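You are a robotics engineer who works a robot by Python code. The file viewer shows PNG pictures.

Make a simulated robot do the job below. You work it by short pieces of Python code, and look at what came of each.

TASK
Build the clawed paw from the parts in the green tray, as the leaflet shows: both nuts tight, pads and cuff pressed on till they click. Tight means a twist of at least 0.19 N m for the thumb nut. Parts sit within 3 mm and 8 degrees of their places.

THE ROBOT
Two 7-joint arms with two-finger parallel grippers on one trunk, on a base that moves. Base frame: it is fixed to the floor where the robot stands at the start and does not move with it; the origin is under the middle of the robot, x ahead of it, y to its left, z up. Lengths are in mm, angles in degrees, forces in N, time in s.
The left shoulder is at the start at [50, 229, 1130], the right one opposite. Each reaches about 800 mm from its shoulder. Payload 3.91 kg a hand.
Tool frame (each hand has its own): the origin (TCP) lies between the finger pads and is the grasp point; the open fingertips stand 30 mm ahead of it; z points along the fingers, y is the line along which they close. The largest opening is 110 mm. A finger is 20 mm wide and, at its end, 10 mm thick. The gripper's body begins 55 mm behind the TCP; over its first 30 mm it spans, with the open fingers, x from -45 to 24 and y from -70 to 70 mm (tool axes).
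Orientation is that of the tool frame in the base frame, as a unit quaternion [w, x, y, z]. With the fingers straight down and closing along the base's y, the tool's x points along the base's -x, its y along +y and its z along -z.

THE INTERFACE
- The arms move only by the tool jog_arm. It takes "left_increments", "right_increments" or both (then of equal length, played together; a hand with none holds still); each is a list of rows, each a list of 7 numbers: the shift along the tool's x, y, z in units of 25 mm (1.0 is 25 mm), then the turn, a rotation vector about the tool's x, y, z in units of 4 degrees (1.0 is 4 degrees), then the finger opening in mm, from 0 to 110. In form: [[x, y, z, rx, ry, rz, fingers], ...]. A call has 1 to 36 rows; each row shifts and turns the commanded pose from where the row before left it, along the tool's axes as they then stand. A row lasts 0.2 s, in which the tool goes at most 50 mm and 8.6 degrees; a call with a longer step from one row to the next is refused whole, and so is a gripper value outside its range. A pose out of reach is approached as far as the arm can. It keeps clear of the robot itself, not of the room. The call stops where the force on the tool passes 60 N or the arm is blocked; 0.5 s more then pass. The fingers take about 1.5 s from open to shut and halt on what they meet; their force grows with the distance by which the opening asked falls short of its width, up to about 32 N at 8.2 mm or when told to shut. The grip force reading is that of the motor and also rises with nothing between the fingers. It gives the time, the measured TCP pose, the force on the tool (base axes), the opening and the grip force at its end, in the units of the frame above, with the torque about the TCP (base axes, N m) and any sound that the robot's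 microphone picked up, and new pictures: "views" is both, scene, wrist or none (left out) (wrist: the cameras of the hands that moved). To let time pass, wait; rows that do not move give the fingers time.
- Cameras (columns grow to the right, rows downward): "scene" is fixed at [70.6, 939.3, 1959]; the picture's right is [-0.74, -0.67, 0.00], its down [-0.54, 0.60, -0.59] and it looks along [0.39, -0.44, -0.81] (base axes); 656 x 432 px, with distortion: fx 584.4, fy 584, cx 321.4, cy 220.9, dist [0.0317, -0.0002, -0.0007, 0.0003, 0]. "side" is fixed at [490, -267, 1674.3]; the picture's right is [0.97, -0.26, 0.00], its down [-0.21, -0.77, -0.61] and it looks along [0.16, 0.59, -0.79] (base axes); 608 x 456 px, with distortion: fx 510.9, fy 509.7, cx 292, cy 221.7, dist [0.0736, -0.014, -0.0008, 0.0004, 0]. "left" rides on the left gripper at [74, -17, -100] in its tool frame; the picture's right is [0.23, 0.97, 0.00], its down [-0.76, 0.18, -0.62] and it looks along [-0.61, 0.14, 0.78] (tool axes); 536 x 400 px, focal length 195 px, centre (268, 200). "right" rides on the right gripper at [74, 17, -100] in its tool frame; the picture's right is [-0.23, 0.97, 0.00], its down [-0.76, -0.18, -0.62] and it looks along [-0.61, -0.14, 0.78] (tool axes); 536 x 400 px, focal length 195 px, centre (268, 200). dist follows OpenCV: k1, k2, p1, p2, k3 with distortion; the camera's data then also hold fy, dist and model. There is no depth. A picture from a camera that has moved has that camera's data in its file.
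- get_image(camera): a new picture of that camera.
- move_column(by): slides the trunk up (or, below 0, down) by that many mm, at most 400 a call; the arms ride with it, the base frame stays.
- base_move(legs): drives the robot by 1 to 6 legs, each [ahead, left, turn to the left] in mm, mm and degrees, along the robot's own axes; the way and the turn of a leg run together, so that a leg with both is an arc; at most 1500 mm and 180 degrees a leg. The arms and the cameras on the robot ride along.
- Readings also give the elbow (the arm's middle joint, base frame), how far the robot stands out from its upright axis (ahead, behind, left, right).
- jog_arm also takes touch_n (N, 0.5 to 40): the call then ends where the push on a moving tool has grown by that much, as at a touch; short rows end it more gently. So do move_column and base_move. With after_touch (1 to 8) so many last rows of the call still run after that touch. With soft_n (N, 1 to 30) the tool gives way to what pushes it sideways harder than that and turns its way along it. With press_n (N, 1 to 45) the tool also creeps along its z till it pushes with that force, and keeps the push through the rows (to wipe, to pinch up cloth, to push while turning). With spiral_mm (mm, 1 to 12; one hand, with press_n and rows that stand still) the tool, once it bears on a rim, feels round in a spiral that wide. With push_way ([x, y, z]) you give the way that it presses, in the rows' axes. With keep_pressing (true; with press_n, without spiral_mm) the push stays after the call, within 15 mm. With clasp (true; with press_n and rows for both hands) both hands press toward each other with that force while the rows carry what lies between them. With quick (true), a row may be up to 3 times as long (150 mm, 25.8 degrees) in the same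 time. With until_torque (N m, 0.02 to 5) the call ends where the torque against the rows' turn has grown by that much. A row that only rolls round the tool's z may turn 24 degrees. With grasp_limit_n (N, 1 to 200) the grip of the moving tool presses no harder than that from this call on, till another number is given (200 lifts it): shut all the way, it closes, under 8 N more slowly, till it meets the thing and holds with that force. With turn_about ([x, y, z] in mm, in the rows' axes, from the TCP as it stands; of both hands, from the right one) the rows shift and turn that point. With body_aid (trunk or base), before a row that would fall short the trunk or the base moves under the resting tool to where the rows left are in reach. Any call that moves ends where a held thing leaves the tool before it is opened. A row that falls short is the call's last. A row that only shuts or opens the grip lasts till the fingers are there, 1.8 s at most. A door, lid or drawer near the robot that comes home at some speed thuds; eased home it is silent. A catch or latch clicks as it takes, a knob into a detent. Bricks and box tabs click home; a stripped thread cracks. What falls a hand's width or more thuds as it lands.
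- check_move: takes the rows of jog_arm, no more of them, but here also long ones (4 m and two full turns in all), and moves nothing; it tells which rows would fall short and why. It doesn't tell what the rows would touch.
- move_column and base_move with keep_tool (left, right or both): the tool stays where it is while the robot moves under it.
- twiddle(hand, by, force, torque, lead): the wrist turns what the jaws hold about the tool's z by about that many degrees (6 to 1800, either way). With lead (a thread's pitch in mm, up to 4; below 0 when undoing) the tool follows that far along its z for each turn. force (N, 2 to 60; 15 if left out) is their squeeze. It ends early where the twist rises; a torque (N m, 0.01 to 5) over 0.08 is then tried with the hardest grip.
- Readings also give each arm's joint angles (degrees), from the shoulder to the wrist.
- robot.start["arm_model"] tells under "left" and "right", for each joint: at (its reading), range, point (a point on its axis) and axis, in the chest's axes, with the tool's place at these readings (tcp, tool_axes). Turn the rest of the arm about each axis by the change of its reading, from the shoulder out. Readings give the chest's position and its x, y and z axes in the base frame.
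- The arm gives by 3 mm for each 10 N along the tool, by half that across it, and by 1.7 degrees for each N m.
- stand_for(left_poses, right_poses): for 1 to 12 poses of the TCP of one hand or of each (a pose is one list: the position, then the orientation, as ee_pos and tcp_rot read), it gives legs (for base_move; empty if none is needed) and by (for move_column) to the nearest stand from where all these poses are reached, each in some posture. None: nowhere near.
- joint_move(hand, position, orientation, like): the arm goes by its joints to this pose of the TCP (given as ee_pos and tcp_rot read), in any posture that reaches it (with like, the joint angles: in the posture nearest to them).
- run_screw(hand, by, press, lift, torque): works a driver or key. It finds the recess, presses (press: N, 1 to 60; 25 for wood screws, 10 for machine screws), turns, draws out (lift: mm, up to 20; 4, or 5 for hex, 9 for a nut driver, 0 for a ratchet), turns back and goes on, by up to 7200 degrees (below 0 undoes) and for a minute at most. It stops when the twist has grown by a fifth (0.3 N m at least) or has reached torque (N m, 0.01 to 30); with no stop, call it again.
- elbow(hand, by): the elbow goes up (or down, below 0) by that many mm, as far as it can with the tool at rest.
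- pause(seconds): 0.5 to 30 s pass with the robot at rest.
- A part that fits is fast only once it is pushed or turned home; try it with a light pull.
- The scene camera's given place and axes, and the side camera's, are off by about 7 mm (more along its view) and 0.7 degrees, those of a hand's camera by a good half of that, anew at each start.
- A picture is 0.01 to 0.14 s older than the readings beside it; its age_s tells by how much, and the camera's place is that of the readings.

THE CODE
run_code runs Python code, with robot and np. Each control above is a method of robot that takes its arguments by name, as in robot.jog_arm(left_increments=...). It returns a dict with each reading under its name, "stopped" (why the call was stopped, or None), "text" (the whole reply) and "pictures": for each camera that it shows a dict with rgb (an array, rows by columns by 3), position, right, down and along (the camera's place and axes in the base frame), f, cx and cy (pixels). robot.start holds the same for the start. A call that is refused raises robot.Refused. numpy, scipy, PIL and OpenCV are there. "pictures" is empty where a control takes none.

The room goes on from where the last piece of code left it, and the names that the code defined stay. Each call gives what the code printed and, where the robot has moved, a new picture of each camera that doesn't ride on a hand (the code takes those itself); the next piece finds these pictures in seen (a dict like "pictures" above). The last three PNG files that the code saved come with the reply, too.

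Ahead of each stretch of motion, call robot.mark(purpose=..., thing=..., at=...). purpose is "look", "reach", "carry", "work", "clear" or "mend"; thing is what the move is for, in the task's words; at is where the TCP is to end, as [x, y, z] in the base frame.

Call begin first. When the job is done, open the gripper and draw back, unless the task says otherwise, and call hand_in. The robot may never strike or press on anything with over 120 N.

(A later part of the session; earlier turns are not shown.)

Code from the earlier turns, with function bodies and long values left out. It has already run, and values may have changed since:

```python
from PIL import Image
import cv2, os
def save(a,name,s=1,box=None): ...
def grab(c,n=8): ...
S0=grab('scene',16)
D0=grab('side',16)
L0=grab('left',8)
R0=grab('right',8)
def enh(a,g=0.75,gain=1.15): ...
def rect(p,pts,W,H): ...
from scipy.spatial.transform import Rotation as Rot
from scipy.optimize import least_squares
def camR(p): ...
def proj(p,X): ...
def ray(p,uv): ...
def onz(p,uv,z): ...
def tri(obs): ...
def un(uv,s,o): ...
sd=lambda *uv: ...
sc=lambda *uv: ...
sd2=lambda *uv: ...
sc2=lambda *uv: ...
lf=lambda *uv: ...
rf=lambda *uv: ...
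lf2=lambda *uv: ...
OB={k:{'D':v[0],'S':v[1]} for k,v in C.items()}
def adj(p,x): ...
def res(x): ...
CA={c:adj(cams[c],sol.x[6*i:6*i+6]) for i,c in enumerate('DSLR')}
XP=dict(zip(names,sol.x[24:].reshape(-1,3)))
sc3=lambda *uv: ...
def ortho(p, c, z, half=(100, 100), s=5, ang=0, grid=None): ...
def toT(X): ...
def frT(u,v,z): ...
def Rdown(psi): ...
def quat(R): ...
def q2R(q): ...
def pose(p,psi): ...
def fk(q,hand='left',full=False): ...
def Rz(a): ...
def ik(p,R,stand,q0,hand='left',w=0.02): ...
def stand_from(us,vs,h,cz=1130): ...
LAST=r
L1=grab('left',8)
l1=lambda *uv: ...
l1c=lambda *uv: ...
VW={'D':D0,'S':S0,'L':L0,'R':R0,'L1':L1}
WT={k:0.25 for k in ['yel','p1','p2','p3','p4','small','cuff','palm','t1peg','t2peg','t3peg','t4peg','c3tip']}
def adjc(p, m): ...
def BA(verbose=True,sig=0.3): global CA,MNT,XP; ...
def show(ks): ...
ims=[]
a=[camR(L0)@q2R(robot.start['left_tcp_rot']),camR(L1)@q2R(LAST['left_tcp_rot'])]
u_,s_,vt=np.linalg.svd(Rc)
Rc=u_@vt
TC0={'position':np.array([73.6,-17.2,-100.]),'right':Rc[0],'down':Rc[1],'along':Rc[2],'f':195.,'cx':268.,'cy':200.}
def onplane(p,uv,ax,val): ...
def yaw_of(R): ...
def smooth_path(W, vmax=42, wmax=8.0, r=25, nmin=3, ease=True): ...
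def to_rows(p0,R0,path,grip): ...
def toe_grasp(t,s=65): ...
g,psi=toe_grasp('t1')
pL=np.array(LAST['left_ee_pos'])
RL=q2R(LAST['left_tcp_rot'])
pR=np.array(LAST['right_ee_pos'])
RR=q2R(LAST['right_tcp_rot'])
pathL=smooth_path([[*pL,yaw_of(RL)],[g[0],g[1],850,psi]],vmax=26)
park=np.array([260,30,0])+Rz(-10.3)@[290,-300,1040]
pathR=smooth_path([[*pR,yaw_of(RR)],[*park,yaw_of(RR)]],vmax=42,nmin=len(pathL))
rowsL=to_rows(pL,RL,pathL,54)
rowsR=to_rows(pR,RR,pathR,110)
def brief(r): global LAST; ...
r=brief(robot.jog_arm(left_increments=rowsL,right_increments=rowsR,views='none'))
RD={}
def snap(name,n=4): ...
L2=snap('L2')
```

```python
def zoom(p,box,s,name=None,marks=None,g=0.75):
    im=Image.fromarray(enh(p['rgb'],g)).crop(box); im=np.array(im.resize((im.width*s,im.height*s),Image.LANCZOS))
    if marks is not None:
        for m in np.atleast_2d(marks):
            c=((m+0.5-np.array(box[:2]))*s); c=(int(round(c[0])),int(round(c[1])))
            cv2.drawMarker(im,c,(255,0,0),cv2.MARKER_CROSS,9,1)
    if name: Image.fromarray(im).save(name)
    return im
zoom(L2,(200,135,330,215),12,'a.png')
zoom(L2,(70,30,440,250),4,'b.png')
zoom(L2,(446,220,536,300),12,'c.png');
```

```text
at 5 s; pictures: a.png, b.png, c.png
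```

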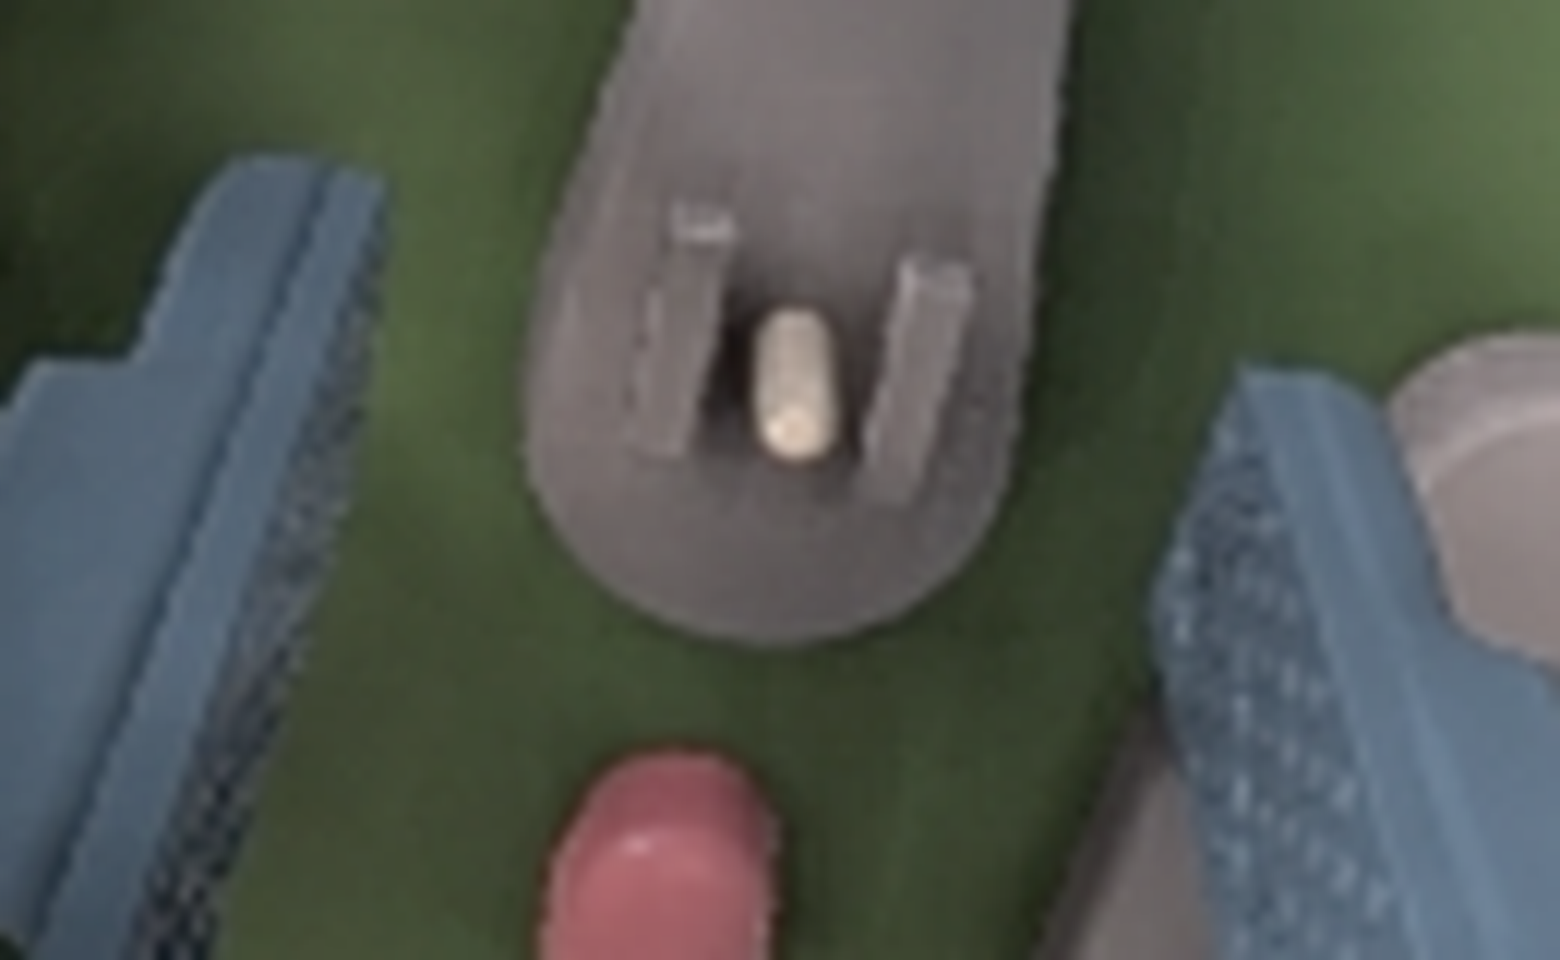

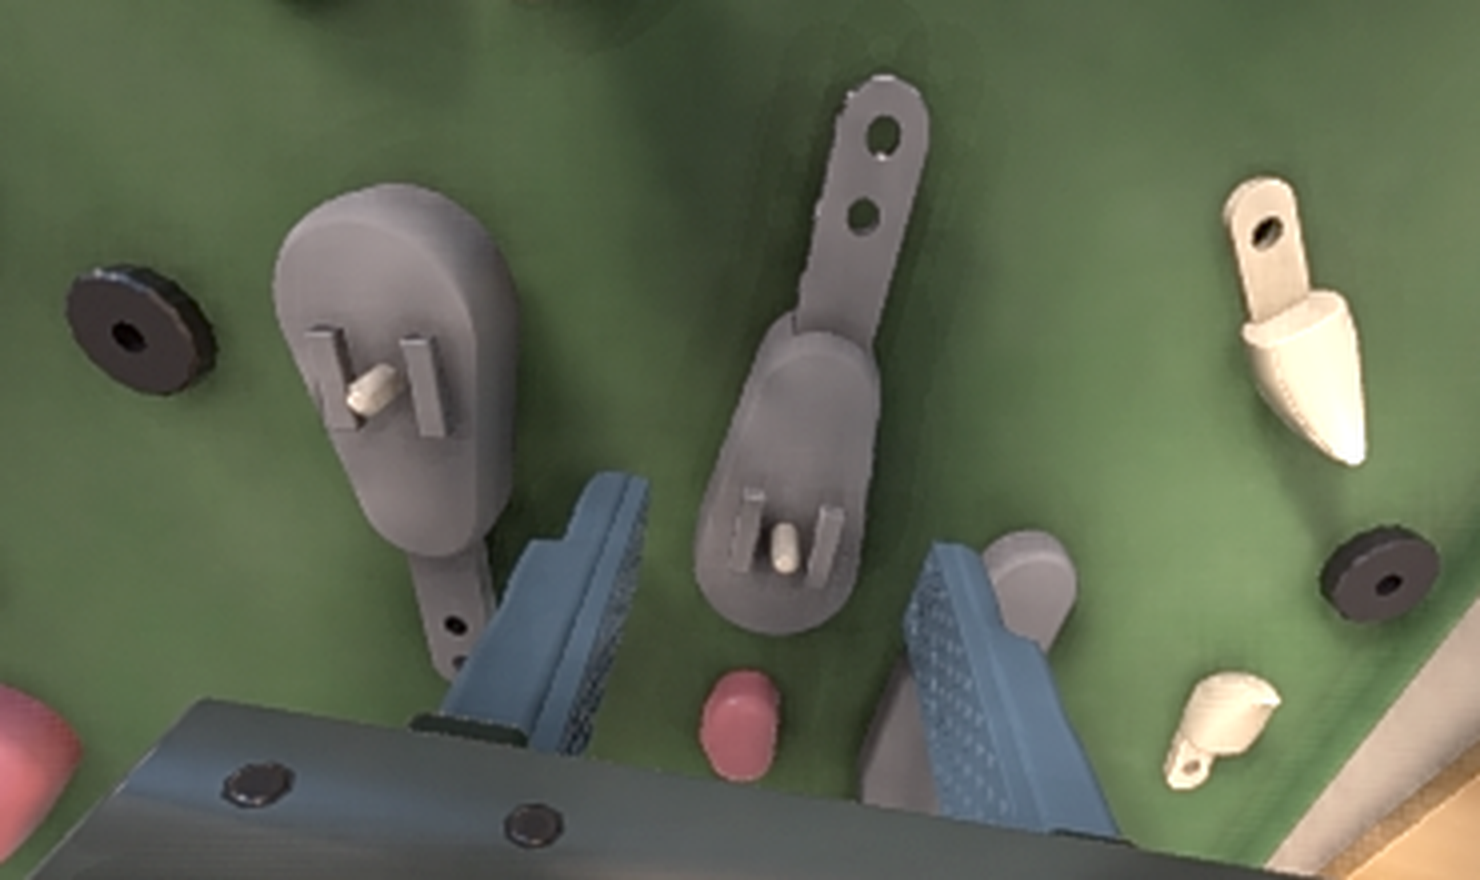

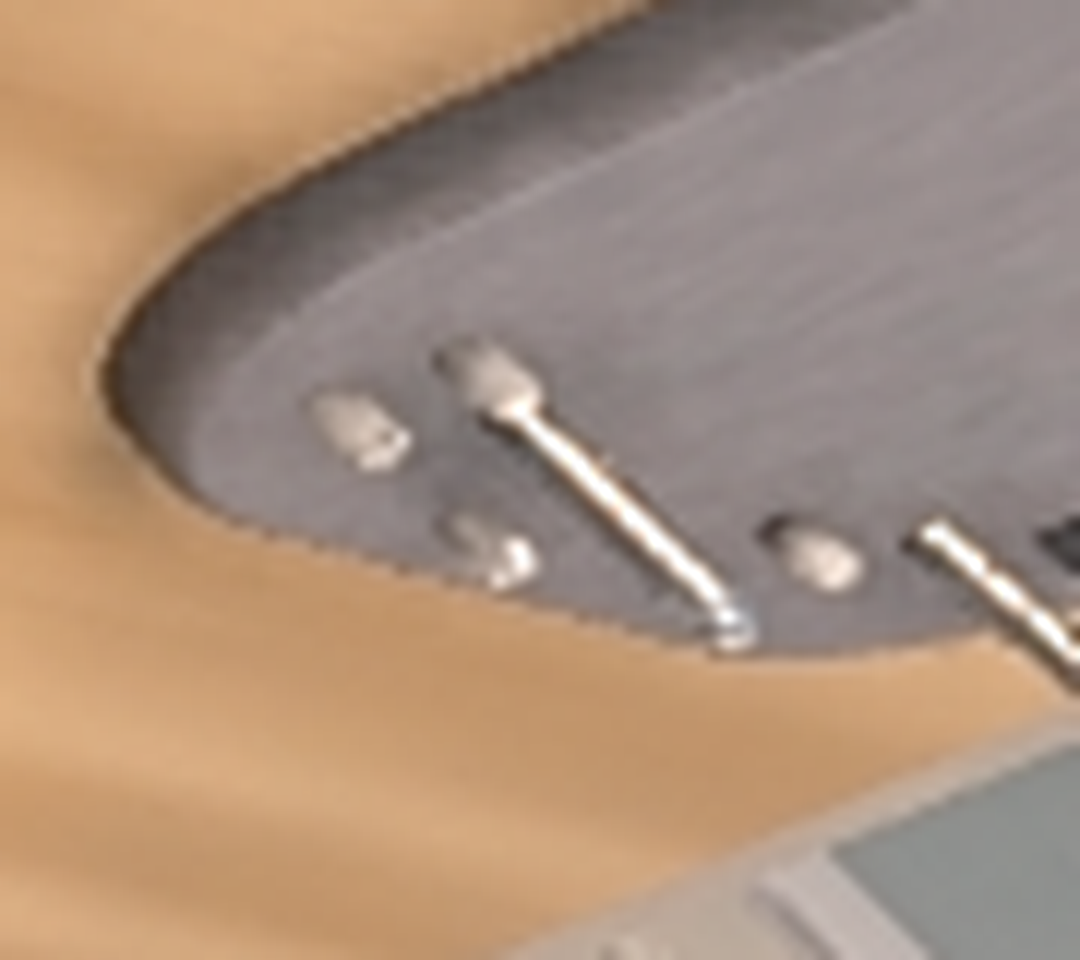

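```python
l2=lambda *uv: un(uv,4,(70,30)); l2a=lambda *uv: un(uv,12,(200,135)); l2c=lambda *uv: un(uv,12,(446,220))
VW['L2']=L2
for k,v in {'t1h1':l2(884,135),'t1h2':l2(863,216),'t2h2':l2(456,625),'nutB':l2(128,336),'nutA':l2(1388,584),'c1h':l2(1191,767),'c2h':l2(1268,231),'t1peg':l2a(795,428),'t2peg':l2(360,403),'4b':l2c(365,435),'4a':l2c(490,380),'2a':l2c(820,560)}.items(): OB[k]['L2']=v
OB['stR']={'L2':l2c(733,632),'L1':l1c(1295,121),'D':sd2(961,380),'S':sc2(521,222)}; WT['stR']=0.5
OB['stRb']={'L2':l2c(497,418),'L1':l1c(1183,133),'D':sd2(984,475),'S':sc2(515,295)}; WT['stRb']=0.3
OB['stL']={'D':sd2(781,166),'S':sc2(318,588),'L':lf2(730,960)}; WT['stL']=0.5
BA(); show(['t1h1','t1h2','t2h2','nutA','nutB','c1h','c2h','t1peg','t2peg','4a','4b','2a','stR','stRb','stL'])
FC=[(1,-55,un((930,172),10,(100,125))),(-1,-55,un((937,400),10,(100,125))),(1,55,un((220,133),10,(315,160))),(-1,55,un((122,320),10,(315,160))),(1,-27,l2a(388,180)),(1,27,l2a(1240,368)),(-1,27,l2a(1150,600))]
def fres(x):
    c=adjc(TC0,np.r_[x[:3],MNT[3:]])
    return np.concatenate([proj(c,[s*x[3],y,30])[0]-uv for s,y,uv in FC])
s=least_squares(fres,[0,0,0,10]); print(s.x,s.fun); print(adjc(TC0,np.r_[s.x[:3],MNT[3:]])['position'],adjc(TC0,MNT)['position'])
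```

```text
cost 34.6457886795305 mount [ 1.71  1.2  -1.08] [-0.01  0.1  -0.  ]
D [-3.53 -3.75 -3.59] [0.03 0.49 0.05]
S [ 4.61 -5.71 -3.56] [-0.7   0.09  0.9 ]
L [ 0.26 -0.16  0.23] [-0.11 -0.06 -0.02]
R [-2.52  0.31  0.14] [-0.03 -0.08 -0.23]
L1 [-0.01  0.28  0.51] [ 0.06 -0.    0.05]
L2 [ 0.05 -0.13 -0.47] [-0.01  0.02 -0.03]
t1h1 [556.54 214.29 779.22] {'D': 0.08, 'S': 0.32, 'L': 0.09, 'R': 0.3, 'L1': 0.16, 'L2': 0.09}
t1h2 [568.36 219.85 779.11] {'D': 0.09, 'S': 0.14, 'L': 0.03, 'R': 0.19, 'L1': 0.19, 'L2': 0.05}
t2h2 [706.43 198.24 779.11] {'D': 0.1, 'S': 0.05, 'L1': 0.11, 'L2': 0.1}
nutA [544.58 387.63 770.85] {'D': 0.25, 'S': 0.29, 'L': 0.24, 'R': 0.22, 'L1': 0.13, 'L2': 0.07}
nutB [686.39 110.65 770.51] {'D': 0.13, 'S': 0.19, 'L': 0.18, 'R': 0.42, 'L1': 0.06, 'L2': 0.15}
c1h [619.7  414.32 764.04] {'D': 0.33, 'S': 0.02, 'L': 0.07, 'R': 0.41, 'L1': 0.18, 'L2': 0.17}
c2h [518.16 289.91 764.22] {'D': 0.14, 'S': 0.15, 'L': 0.24, 'R': 0.14, 'L2': 0.01}
t1peg [627.25 247.77 799.8 ] {'D': 0.18, 'S': 0.44, 'L1': 0.45, 'L': 0.75, 'L2': 0.13}
t2peg [651.3  161.86 799.64] {'D': 0.27, 'S': 0.52, 'L1': 0.2, 'L2': 0.27}
4a [543.92 568.62 783.87] {'D': 0.07, 'S': 0.28, 'L1': 0.39, 'L2': 0.32}
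4b [556.91 567.01 784.47] {'D': 0.6, 'S': 0.22, 'L1': 0.24, 'L2': 0.17}
2a [531.17 638.95 784.64] {'D': 0.51, 'S': 0.25, 'L': 0.19, 'L2': 0.17}
stR [544.74 582.75 808.85] {'L2': 0.54, 'L1': 0.53, 'D': 0.31, 'S': 1.23}
stRb [544.94 585.88 779.7 ] {'L2': 0.65, 'L1': 0.55, 'D': 0.45, 'S': 0.42}
stL [519.59 655.7  805.88] {'D': 0.5, 'S': 0.52, 'L': 0.5}
[ 1.51  2.59 -2.32  9.3 ] [ 0.11 -0.2  -0.46  0.    0.02 -0.35  0.09 -0.38  0.45  0.53 -0.06  0.02 -0.17  0.34]
[  73.38  -15.6  -103.43] [  73.73  -15.47 -101.59]
at 5 s; pictures: none, as the robot has not moved
```

```python
import inspect
def BA(verbose=False,sig=0.3,drop=()):
    global CA,XP,MNT,TC
    vn=[c for c in VW if c not in drop]; nm=[k for k in OB if len([c for c in OB[k] if c in vn])>1]; nv=len(vn)
    X0=np.array([XP[k] if k in XP else tri([(CA.get(c,adjc(VW[c],MNT)),uv) for c,uv in OB[k].items()])[0] for k in nm])
    idx={c:[j for j,k in enumerate(nm) if c in OB[k]] for c in vn}
    uvs={c:np.array([OB[nm[j]][c] for j in idx[c]]) for c in vn}
    ws={c:np.array([WT.get((nm[j],c),WT.get(nm[j],1)) for j in idx[c]])[:,None] for c in vn}
    FX=np.array([[s*9.3,y,30] for s,y,uv in FC]); FU=np.array([uv for s,y,uv in FC])
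    def cam(x,i):
        c=vn[i]; p=VW[c]
        if c[0]=='L': p=adjc(p,x[:6])
        return adj(p,x[6+6*i:12+6*i])
    def res(x):
        X=x[6+6*nv:].reshape(-1,3); r=[x[:3]/2.5,x[3:6]/np.radians(0.3),((proj(adjc(TC0,x[:6]),FX)-FU)/0.6).ravel()]
        for i,c in enumerate(vn):
            if idx[c]: r.append((ws[c]*(proj(cam(x,i),X[idx[c]])-uvs[c])/sig).ravel())
            sp,sr=(5,0.45) if c in 'DS' else ((2.7,0.3) if c=='R' else ((1.2,0.15) if c=='L' else (0.6,0.1)))
            r+= [x[6+6*i:9+6*i]/sp,x[9+6*i:12+6*i]/np.radians(sr)]
        return np.concatenate(r)
    s=least_squares(res,np.r_[np.zeros(6+6*nv),X0.ravel()],x_scale=np.r_[np.tile([1,1,1,.002,.002,.002],nv+1),np.ones(X0.size)],loss='soft_l1',f_scale=2)
    CA.update({c:cam(s.x,i) for i,c in enumerate(vn)}); XP.update(dict(zip(nm,s.x[6+6*nv:].reshape(-1,3)))); MNT=s.x[:6]; TC=adjc(TC0,MNT)
    print('cost %.1f'%s.cost,'cam in tool',TC['position'],np.degrees(MNT[3:]))
    if verbose:
        for i,c in enumerate(vn): print(c,s.x[6+6*i:9+6*i],np.degrees(s.x[9+6*i:12+6*i]))
    return nm
BA(); show(['t1h1','t1h2','t1peg','c2h','1a','1b','stRb'])
def tcp_from(cam):
    R=camR(cam).T@camR(TC); return cam['position']-R@TC['position'],R
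p,R=tcp_from(CA['L2']); print(p,yaw_of(R),np.degrees(R[:2,2]))
g,psi=toe_grasp('t1'); print(g,psi)
def go(W,grip,start=None,check=False,vmax=42,r=25,nmin=3,tail=(),**kw):
    # smooth move of the left hand through waypoints [x,y,z,psi]
    global EST
    p,R=start if start is not None else (np.array(LAST['left_ee_pos']),q2R(LAST['left_tcp_rot']))
    y0=yaw_of(R); y0+=360*round((PSI[0]-y0)/360)
    path=smooth_path([[*p,y0]]+[list(w) for w in W],vmax=vmax,r=r,nmin=nmin)
    gr=grip(len(path)) if callable(grip) else grip
    rows=to_rows(p,R,path,gr)+[list(t) for t in tail]
    if check: print(len(rows),robot.check_move(left_increments=rows[:36])['text']); return rows
    for i in range(0,len(rows),36):
        rr=brief(robot.jog_arm(left_increments=rows[i:i+36],views='none',**kw))
        if rr['stopped']: break
    PSI[0]=W[-1][3]
    return rr
PSI=[25.]
d=XP['1b']-XP['1a']; print(np.degrees(np.arctan2(d[1],d[0])))
```

```text
cost 36.7 cam in tool [  73.4  -15.6 -103.3] [-0.03  0.1  -0.02]
t1h1 [556.96 214.25 781.03] {'D': 0.08, 'S': 0.32, 'L': 0.09, 'R': 0.29, 'L1': 0.15, 'L2': 0.09}
t1h2 [568.78 219.81 780.92] {'D': 0.09, 'S': 0.14, 'L': 0.04, 'R': 0.2, 'L1': 0.19, 'L2': 0.05}
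t1peg [627.63 247.73 801.64] {'D': 0.17, 'S': 0.43, 'L1': 0.44, 'L': 0.74, 'L2': 0.13}
c2h [518.6  289.82 766.02] {'D': 0.14, 'S': 0.15, 'L': 0.24, 'R': 0.16, 'L2': 0.02}
1a [509.47 668.49 786.66] {'D': 0.22, 'S': 0.2, 'L': 0.2}
1b [518.72 677.95 787.35] {'D': 0.29, 'S': 0.25, 'L': 0.31}
stRb [545.31 585.66 781.53] {'L2': 0.65, 'L1': 0.55, 'D': 0.45, 'S': 0.42}
[618.55 240.88 849.44] 25.475252889110266 [ 0.03 -0.29]
[615.71 242.08 781.03] 25.347861273556124
45.62677047914609
at 5 s; pictures: none, as the robot has not moved
```

```python
robot.mark(purpose='reach',thing='first toe',at=[float(g[0]),float(g[1]),798])
r=go([[g[0],g[1],798,psi]],54,start=tcp_from(CA['L2']),vmax=18,tail=[[0,0,0,0,0,0,0]])
L3=snap('L3')
save(enh(L3['rgb']),'a.png',3)
p,R=tcp_from(adjc(L3,MNT)); print(p,yaw_of(R),np.degrees(R[:2,2]))
```

```text
t 7.1 p [616.2, 244.7, 798.7] psi 25.40 tilt [0.04 0.36] F [0.1, -0.9, 0.3] T [0.03, -0.01, 0.0] w 35.2 gf 31.5 q [-58.9, 134.2, 16.6, 129.0, 74.0, -38.8, 112.5] el [586.9, 423.6, 1227.3] cz 1129.9 | stop: None | left joints allow a turn about the tool's z of: [290.0, -60.0]
L3 cam in tool [  74.05  -17.6  -100.24]
[616.24 244.01 799.04] 25.416477231881274 [0.2  0.28]
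at 7 s; pictures: scene, side, a.png
```

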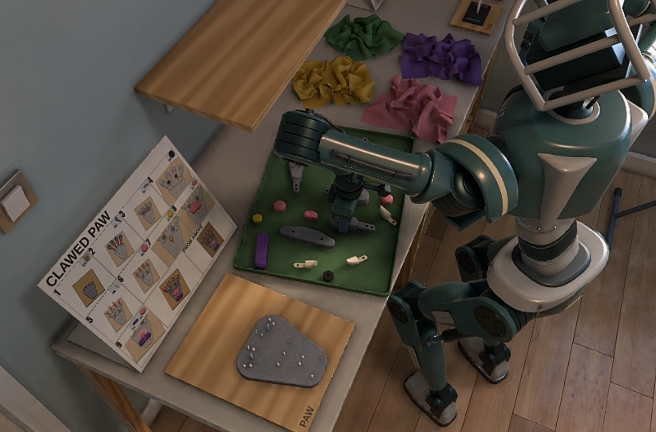

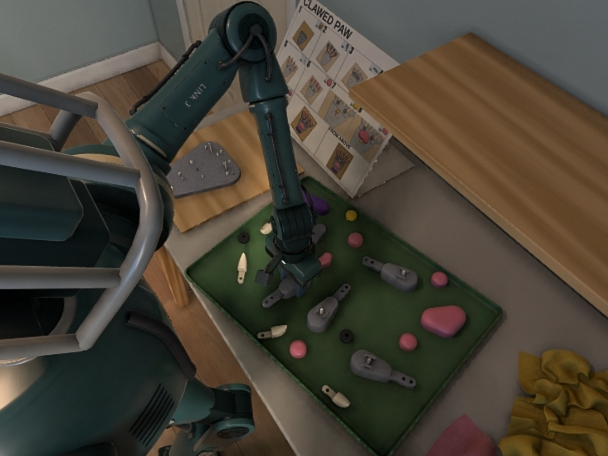

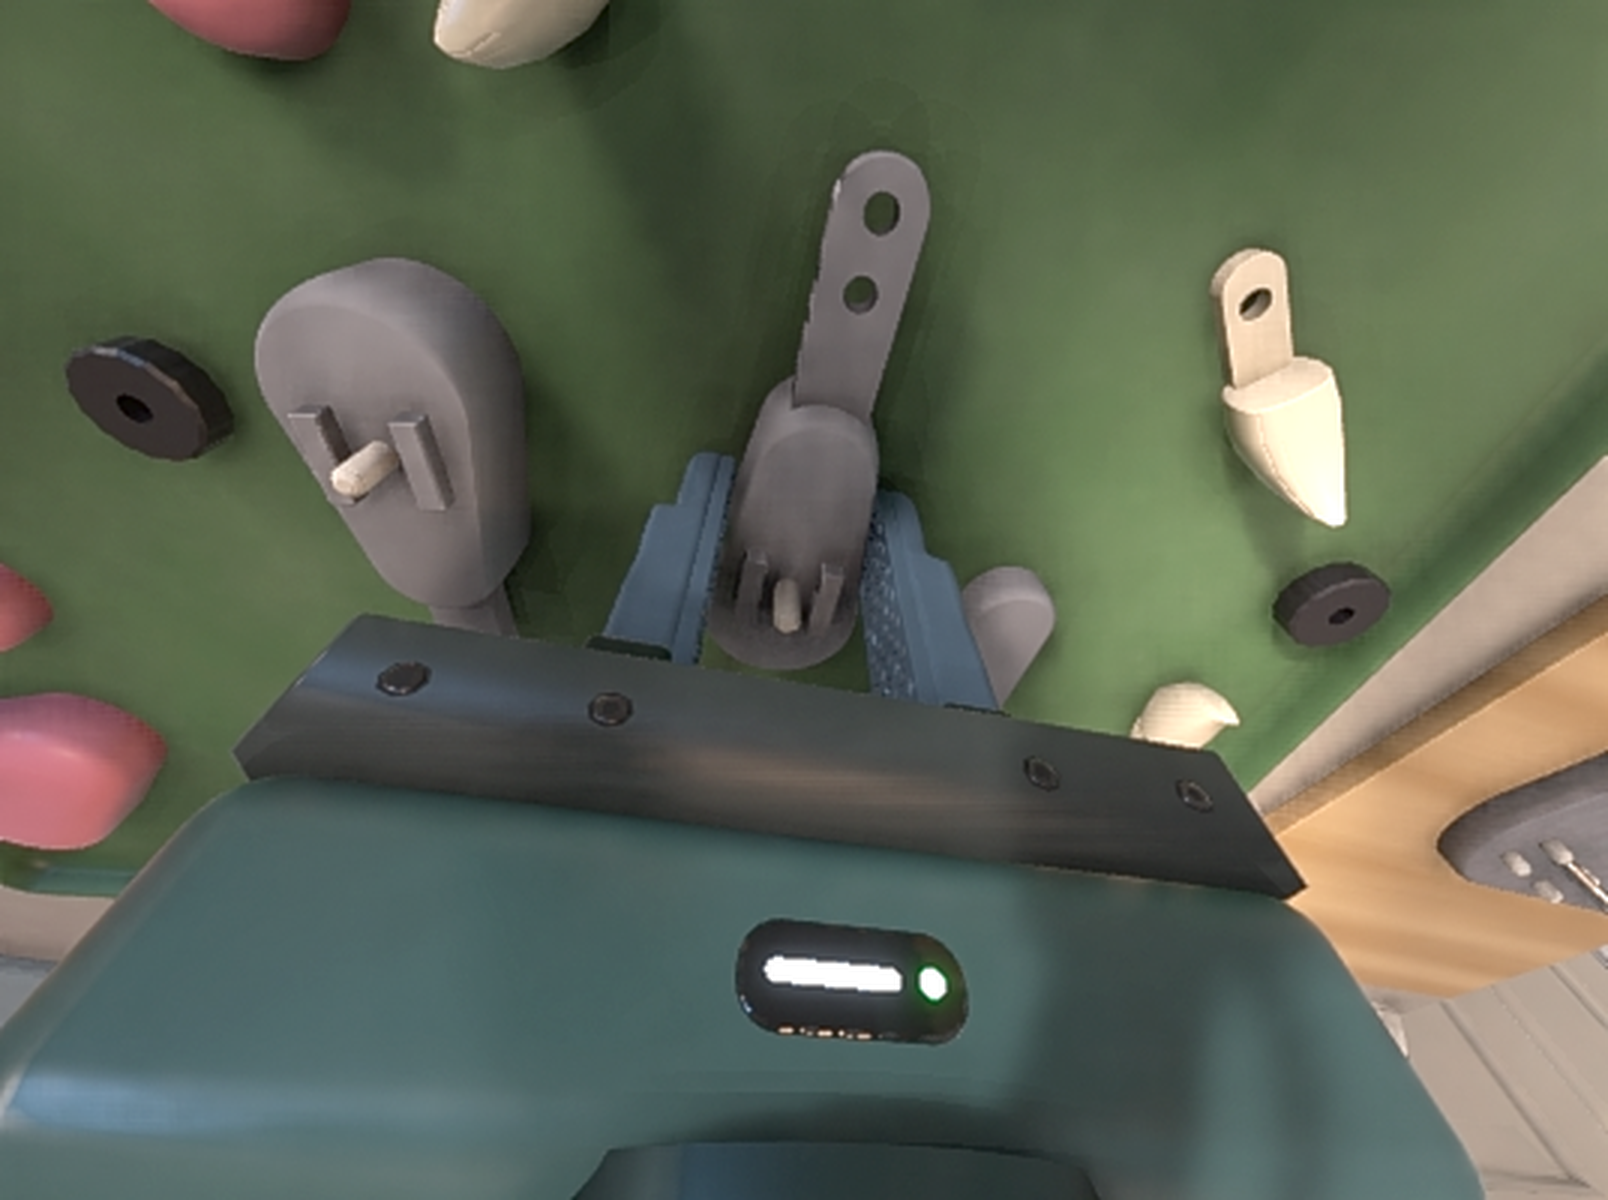

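```python
a=np.radians(44); dirv=np.array([np.cos(a),np.sin(a),0])
hv=XP['1a']+93*dirv
p0=np.array(LAST['left_ee_pos'])
W=[[p0[0],p0[1],850,25.4],[hv[0],hv[1],850,44]]
go(W,0,check=True)
robot.mark(purpose='carry',thing='first toe',at=[float(v) for v in (XP['1a']+65*dirv)[:2]]+[805])
r=go(W,0,r=35)
L4=snap('L4')
save(enh(L4['rgb']),'a.png',3)
p,R=tcp_from(adjc(L4,MNT)); print(p,yaw_of(R),np.degrees(R[:2,2]),hv)
```

```text
15 every row is in reach
t 10.6 p [575.7, 732.1, 848.9] psi 43.69 tilt [ 0.19 -0.17] F [0.5, -0.8, -0.2] T [0.01, 0.01, -0.01] w 35.2 gf 32.2 q [18.8, 105.1, -69.7, 62.0, 132.8, -57.1, 1.1] el [391.2, 546.0, 1190.4] cz 1129.5 | stop: None | left joints allow a turn about the tool's z of: [180.0, -180.0]
L4 cam in tool [  74.13  -17.28 -100.25]
[575.55 731.64 849.2 ] 43.49074859488773 [ 0.17 -0.11] [576.37 733.1  786.66]
at 11 s; pictures: scene, side, a.png
```

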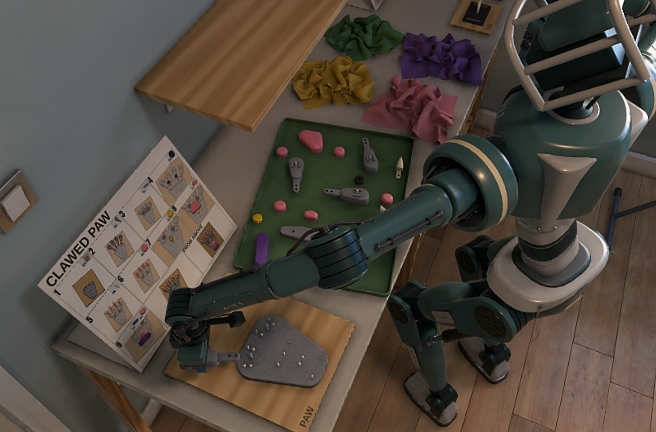

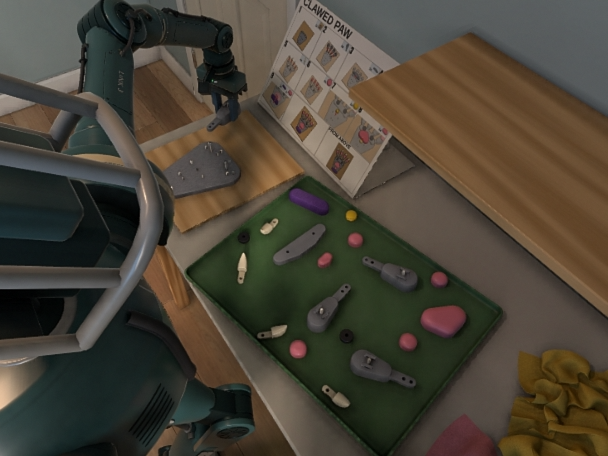

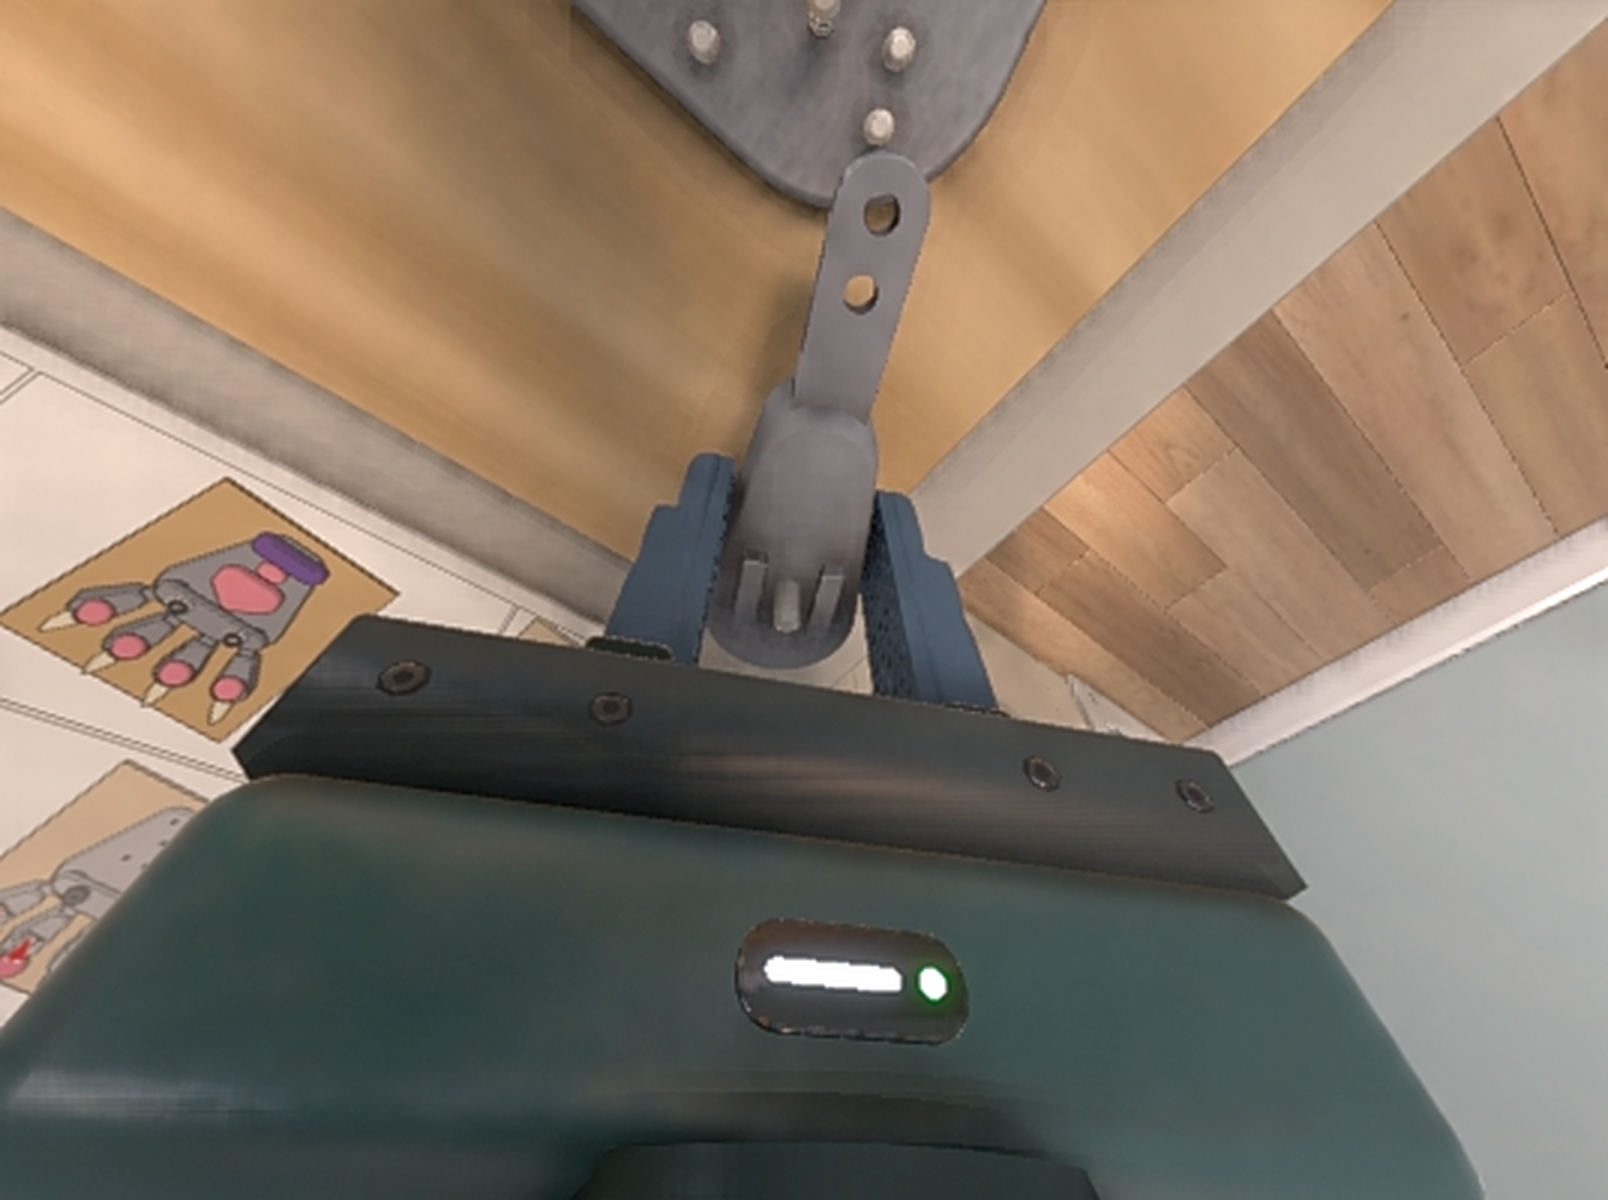

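```python
L4=snap('L4',8)
zoom(L4,(220,0,330,115),12,'a.png')
im=zoom(L4,(0,150,140,255),11); Image.fromarray(im[::-1,::-1]).save('b.png')
zoom(L3,(15,40,470,300),3,'c.png');
```

```text
L4 cam in tool [  74.13  -17.28 -100.25]
at 11 s; pictures: a.png, b.png, c.png
```

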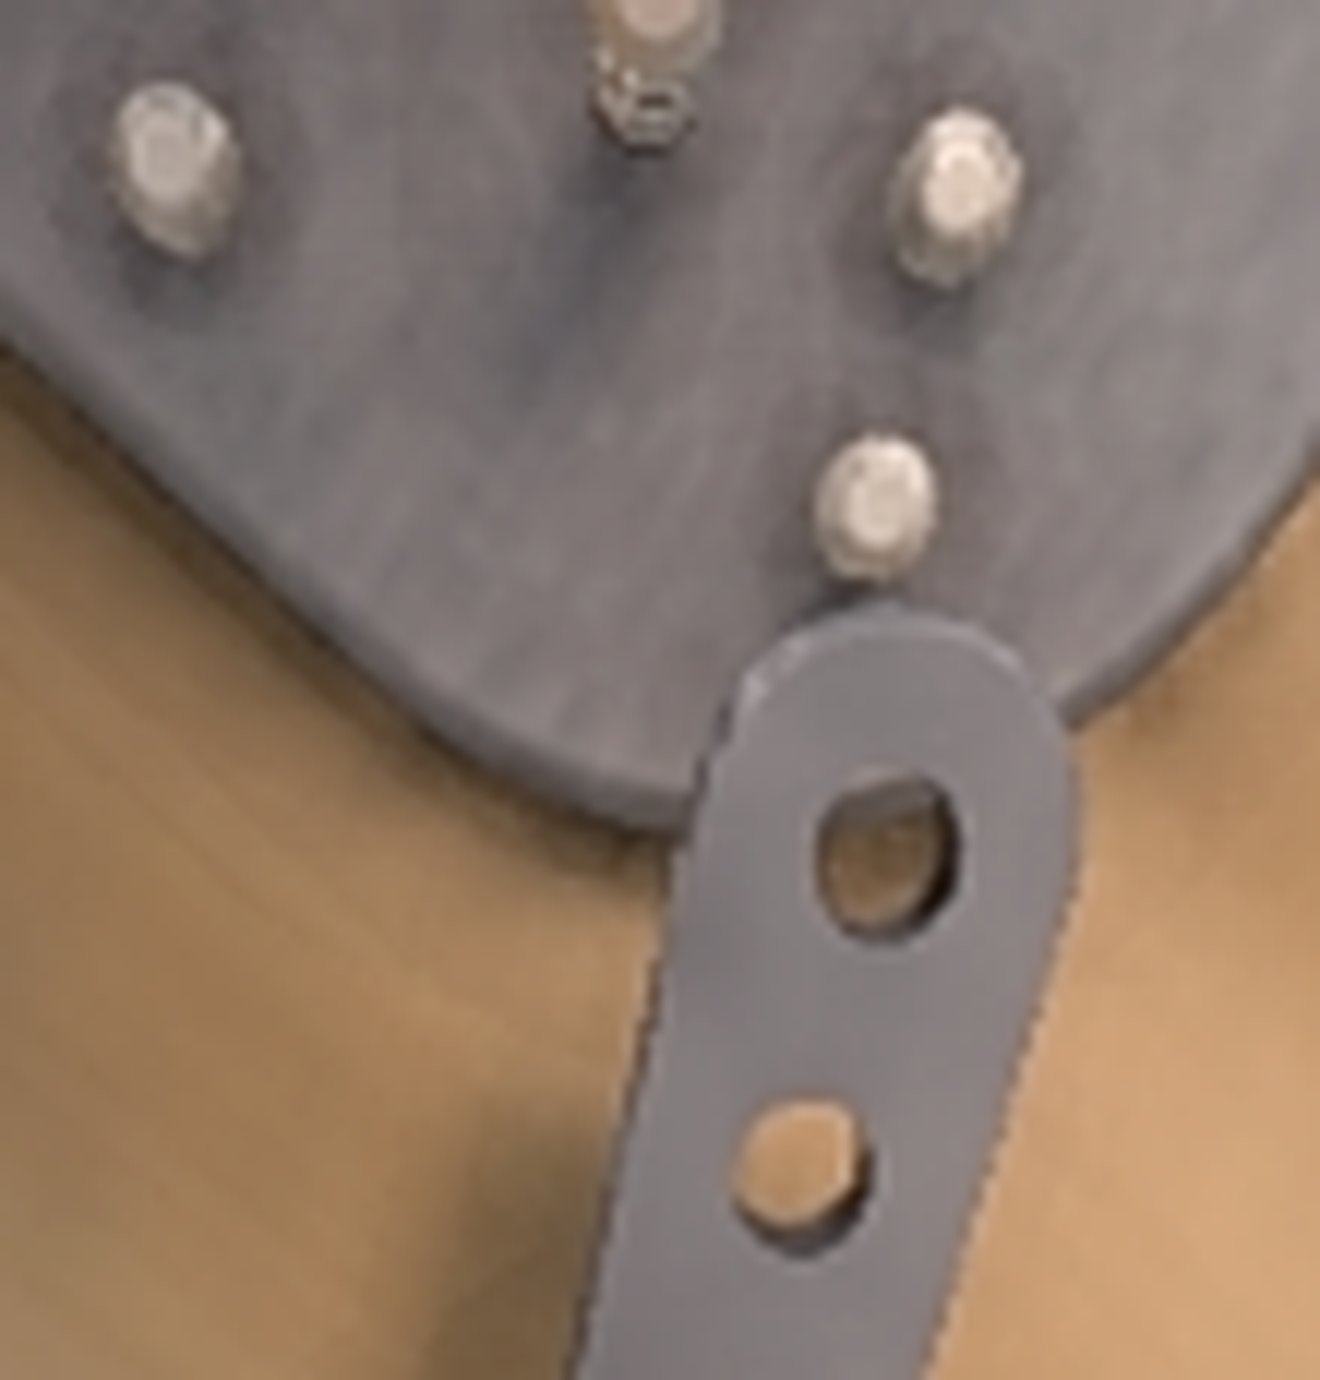

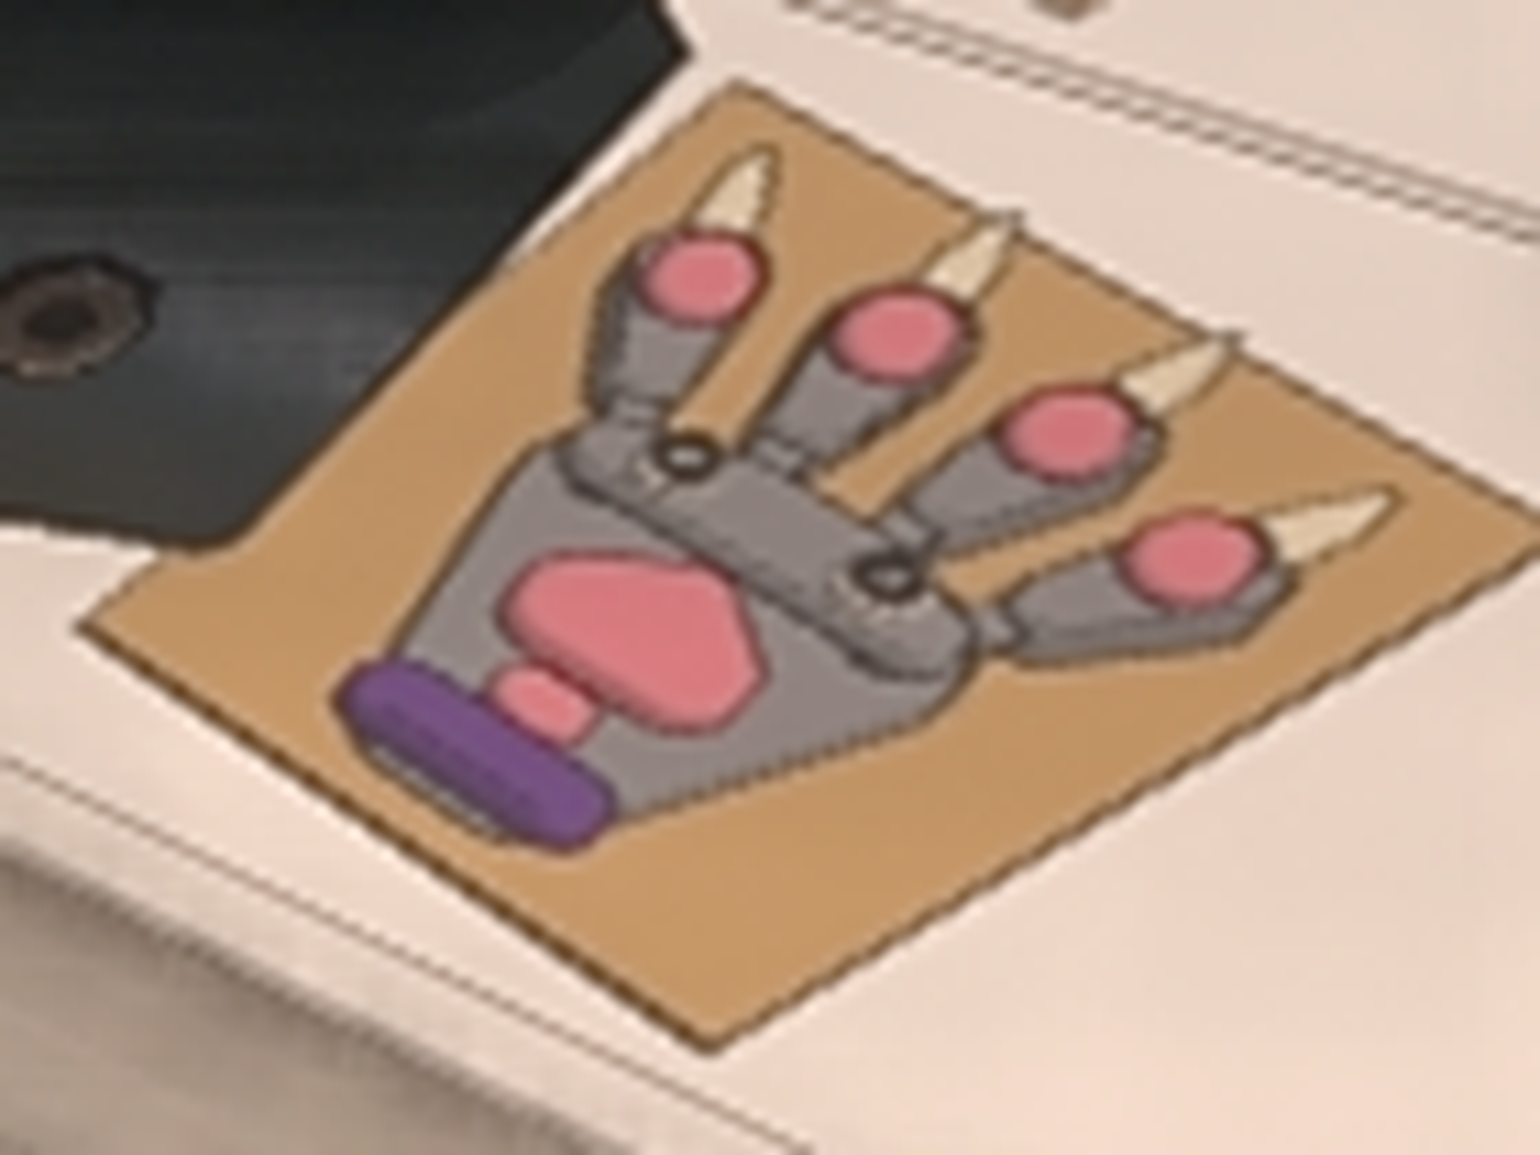

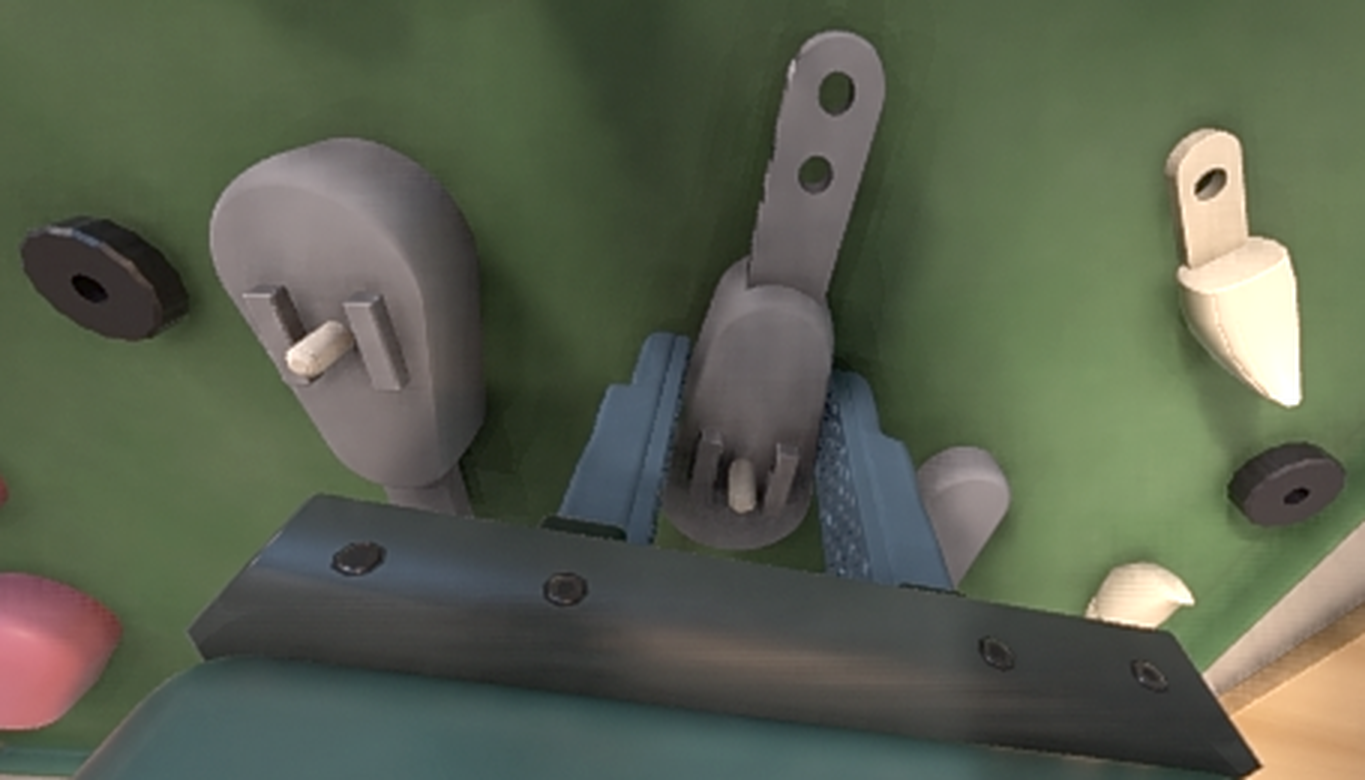

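```python
l4=lambda *uv: un(uv,12,(220,0)); l3=lambda *uv: un(uv,3,(15,40))
VW['L3']=L3
for k,v in {'nutB':l3(90,288),'nutA':l3(1296,495),'c2h':l3(1211,182),'t2peg':l3(299,364)}.items(): OB[k]['L3']=v
BA(); p3,R3=tcp_from(CA['L3']); print(p3, XP['t1h1'])
zt=p3[2]-XP['t1h1'][2]
H1=onplane(TC,l4(888,858),2,zt)[0]; H2=onplane(TC,l4(803,1178),2,zt)[0]; PG=onplane(TC,l3(741,500),2,zt-21)[0]
print(H1,H2,PG,np.linalg.norm(H1-H2))
c4=adjc(L4,MNT)
for z in [787,790]:
    A=onz(c4,[l4(962,185),l4(880,502),l4(165,155)],z); print(A,np.linalg.norm(A[1]-A[0]),np.degrees(np.arctan2(*(A[1]-A[0])[[1,0]])))
print(XP['1a'],XP['1b'],XP['2b'])
o=ortho(c4,XP['1a']+8*dirv,789,(45,40),14,44,5); 
o2=ortho(TC0|{'rgbf':L4['rgbf']}|adjc(TC0,MNT)|{},(0,0),0,(1,1),1)
def orthoT(p,c,z,half=(40,50),s=10,grid=5):
    # top view in the tool frame: picture up = tool -x, picture left = tool +y
    W=int(2*half[0]*s); H=int(2*half[1]*s); jj,ii=np.meshgrid(np.arange(W),np.arange(H))
    X=np.stack([c[0]+(ii-H/2)/s,c[1]-(jj-W/2)/s,np.full(ii.shape,float(z))],-1)
    uv=proj(TC,X.reshape(-1,3)).reshape(H,W,2).astype(np.float32)
    im=enh(np.clip(cv2.remap(p['rgbf'],uv[...,0],uv[...,1],cv2.INTER_CUBIC),0,255)); ov=im.copy()
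    if grid:
        for g_ in np.arange(np.ceil((c[1]-half[0])/grid),(c[1]+half[0])/grid)*grid:
            j=int(round(W/2-(g_-c[1])*s)); cv2.line(ov,(j,0),(j,H),(0,255,255),1); cv2.putText(im,'%d'%g_,(j+2,12),0,0.4,(255,255,0),1)
        for g_ in np.arange(np.ceil((c[0]-half[1])/grid),(c[0]+half[1])/grid)*grid:
            i=int(round(H/2+(g_-c[0])*s)); cv2.line(ov,(0,i),(W,i),(0,255,255),1); cv2.putText(im,'%d'%g_,(2,i-2),0,0.4,(255,255,0),1)
    return cv2.addWeighted(im,0.8,ov,0.2,0)
save(o,'a.png'); save(orthoT(L4,(15,0),zt,(30,62),10),'b.png')
```

```text
cost 37.9 cam in tool [  73.43  -15.67 -103.29] [-0.04  0.12  0.01]
[616.24 243.66 798.96] [557.02 214.49 781.16]
[66.07 -0.1  17.8 ] [53.23 -0.11 17.8 ] [-10.33  -0.3   -3.2 ] 12.845254468012772
[[508.77 668.51 787.  ]
 [518.41 677.33 787.  ]
 [542.36 645.12 787.  ]] 13.060230111115255 42.462256735240516
[[509.21 668.54 790.  ]
 [518.67 677.19 790.  ]
 [542.18 645.57 790.  ]] 12.823470806202296 42.4622567352407
[509.36 668.6  786.98] [518.61 678.06 787.68] [542.8  644.65 787.41]
at 11 s; pictures: a.png, b.png
```

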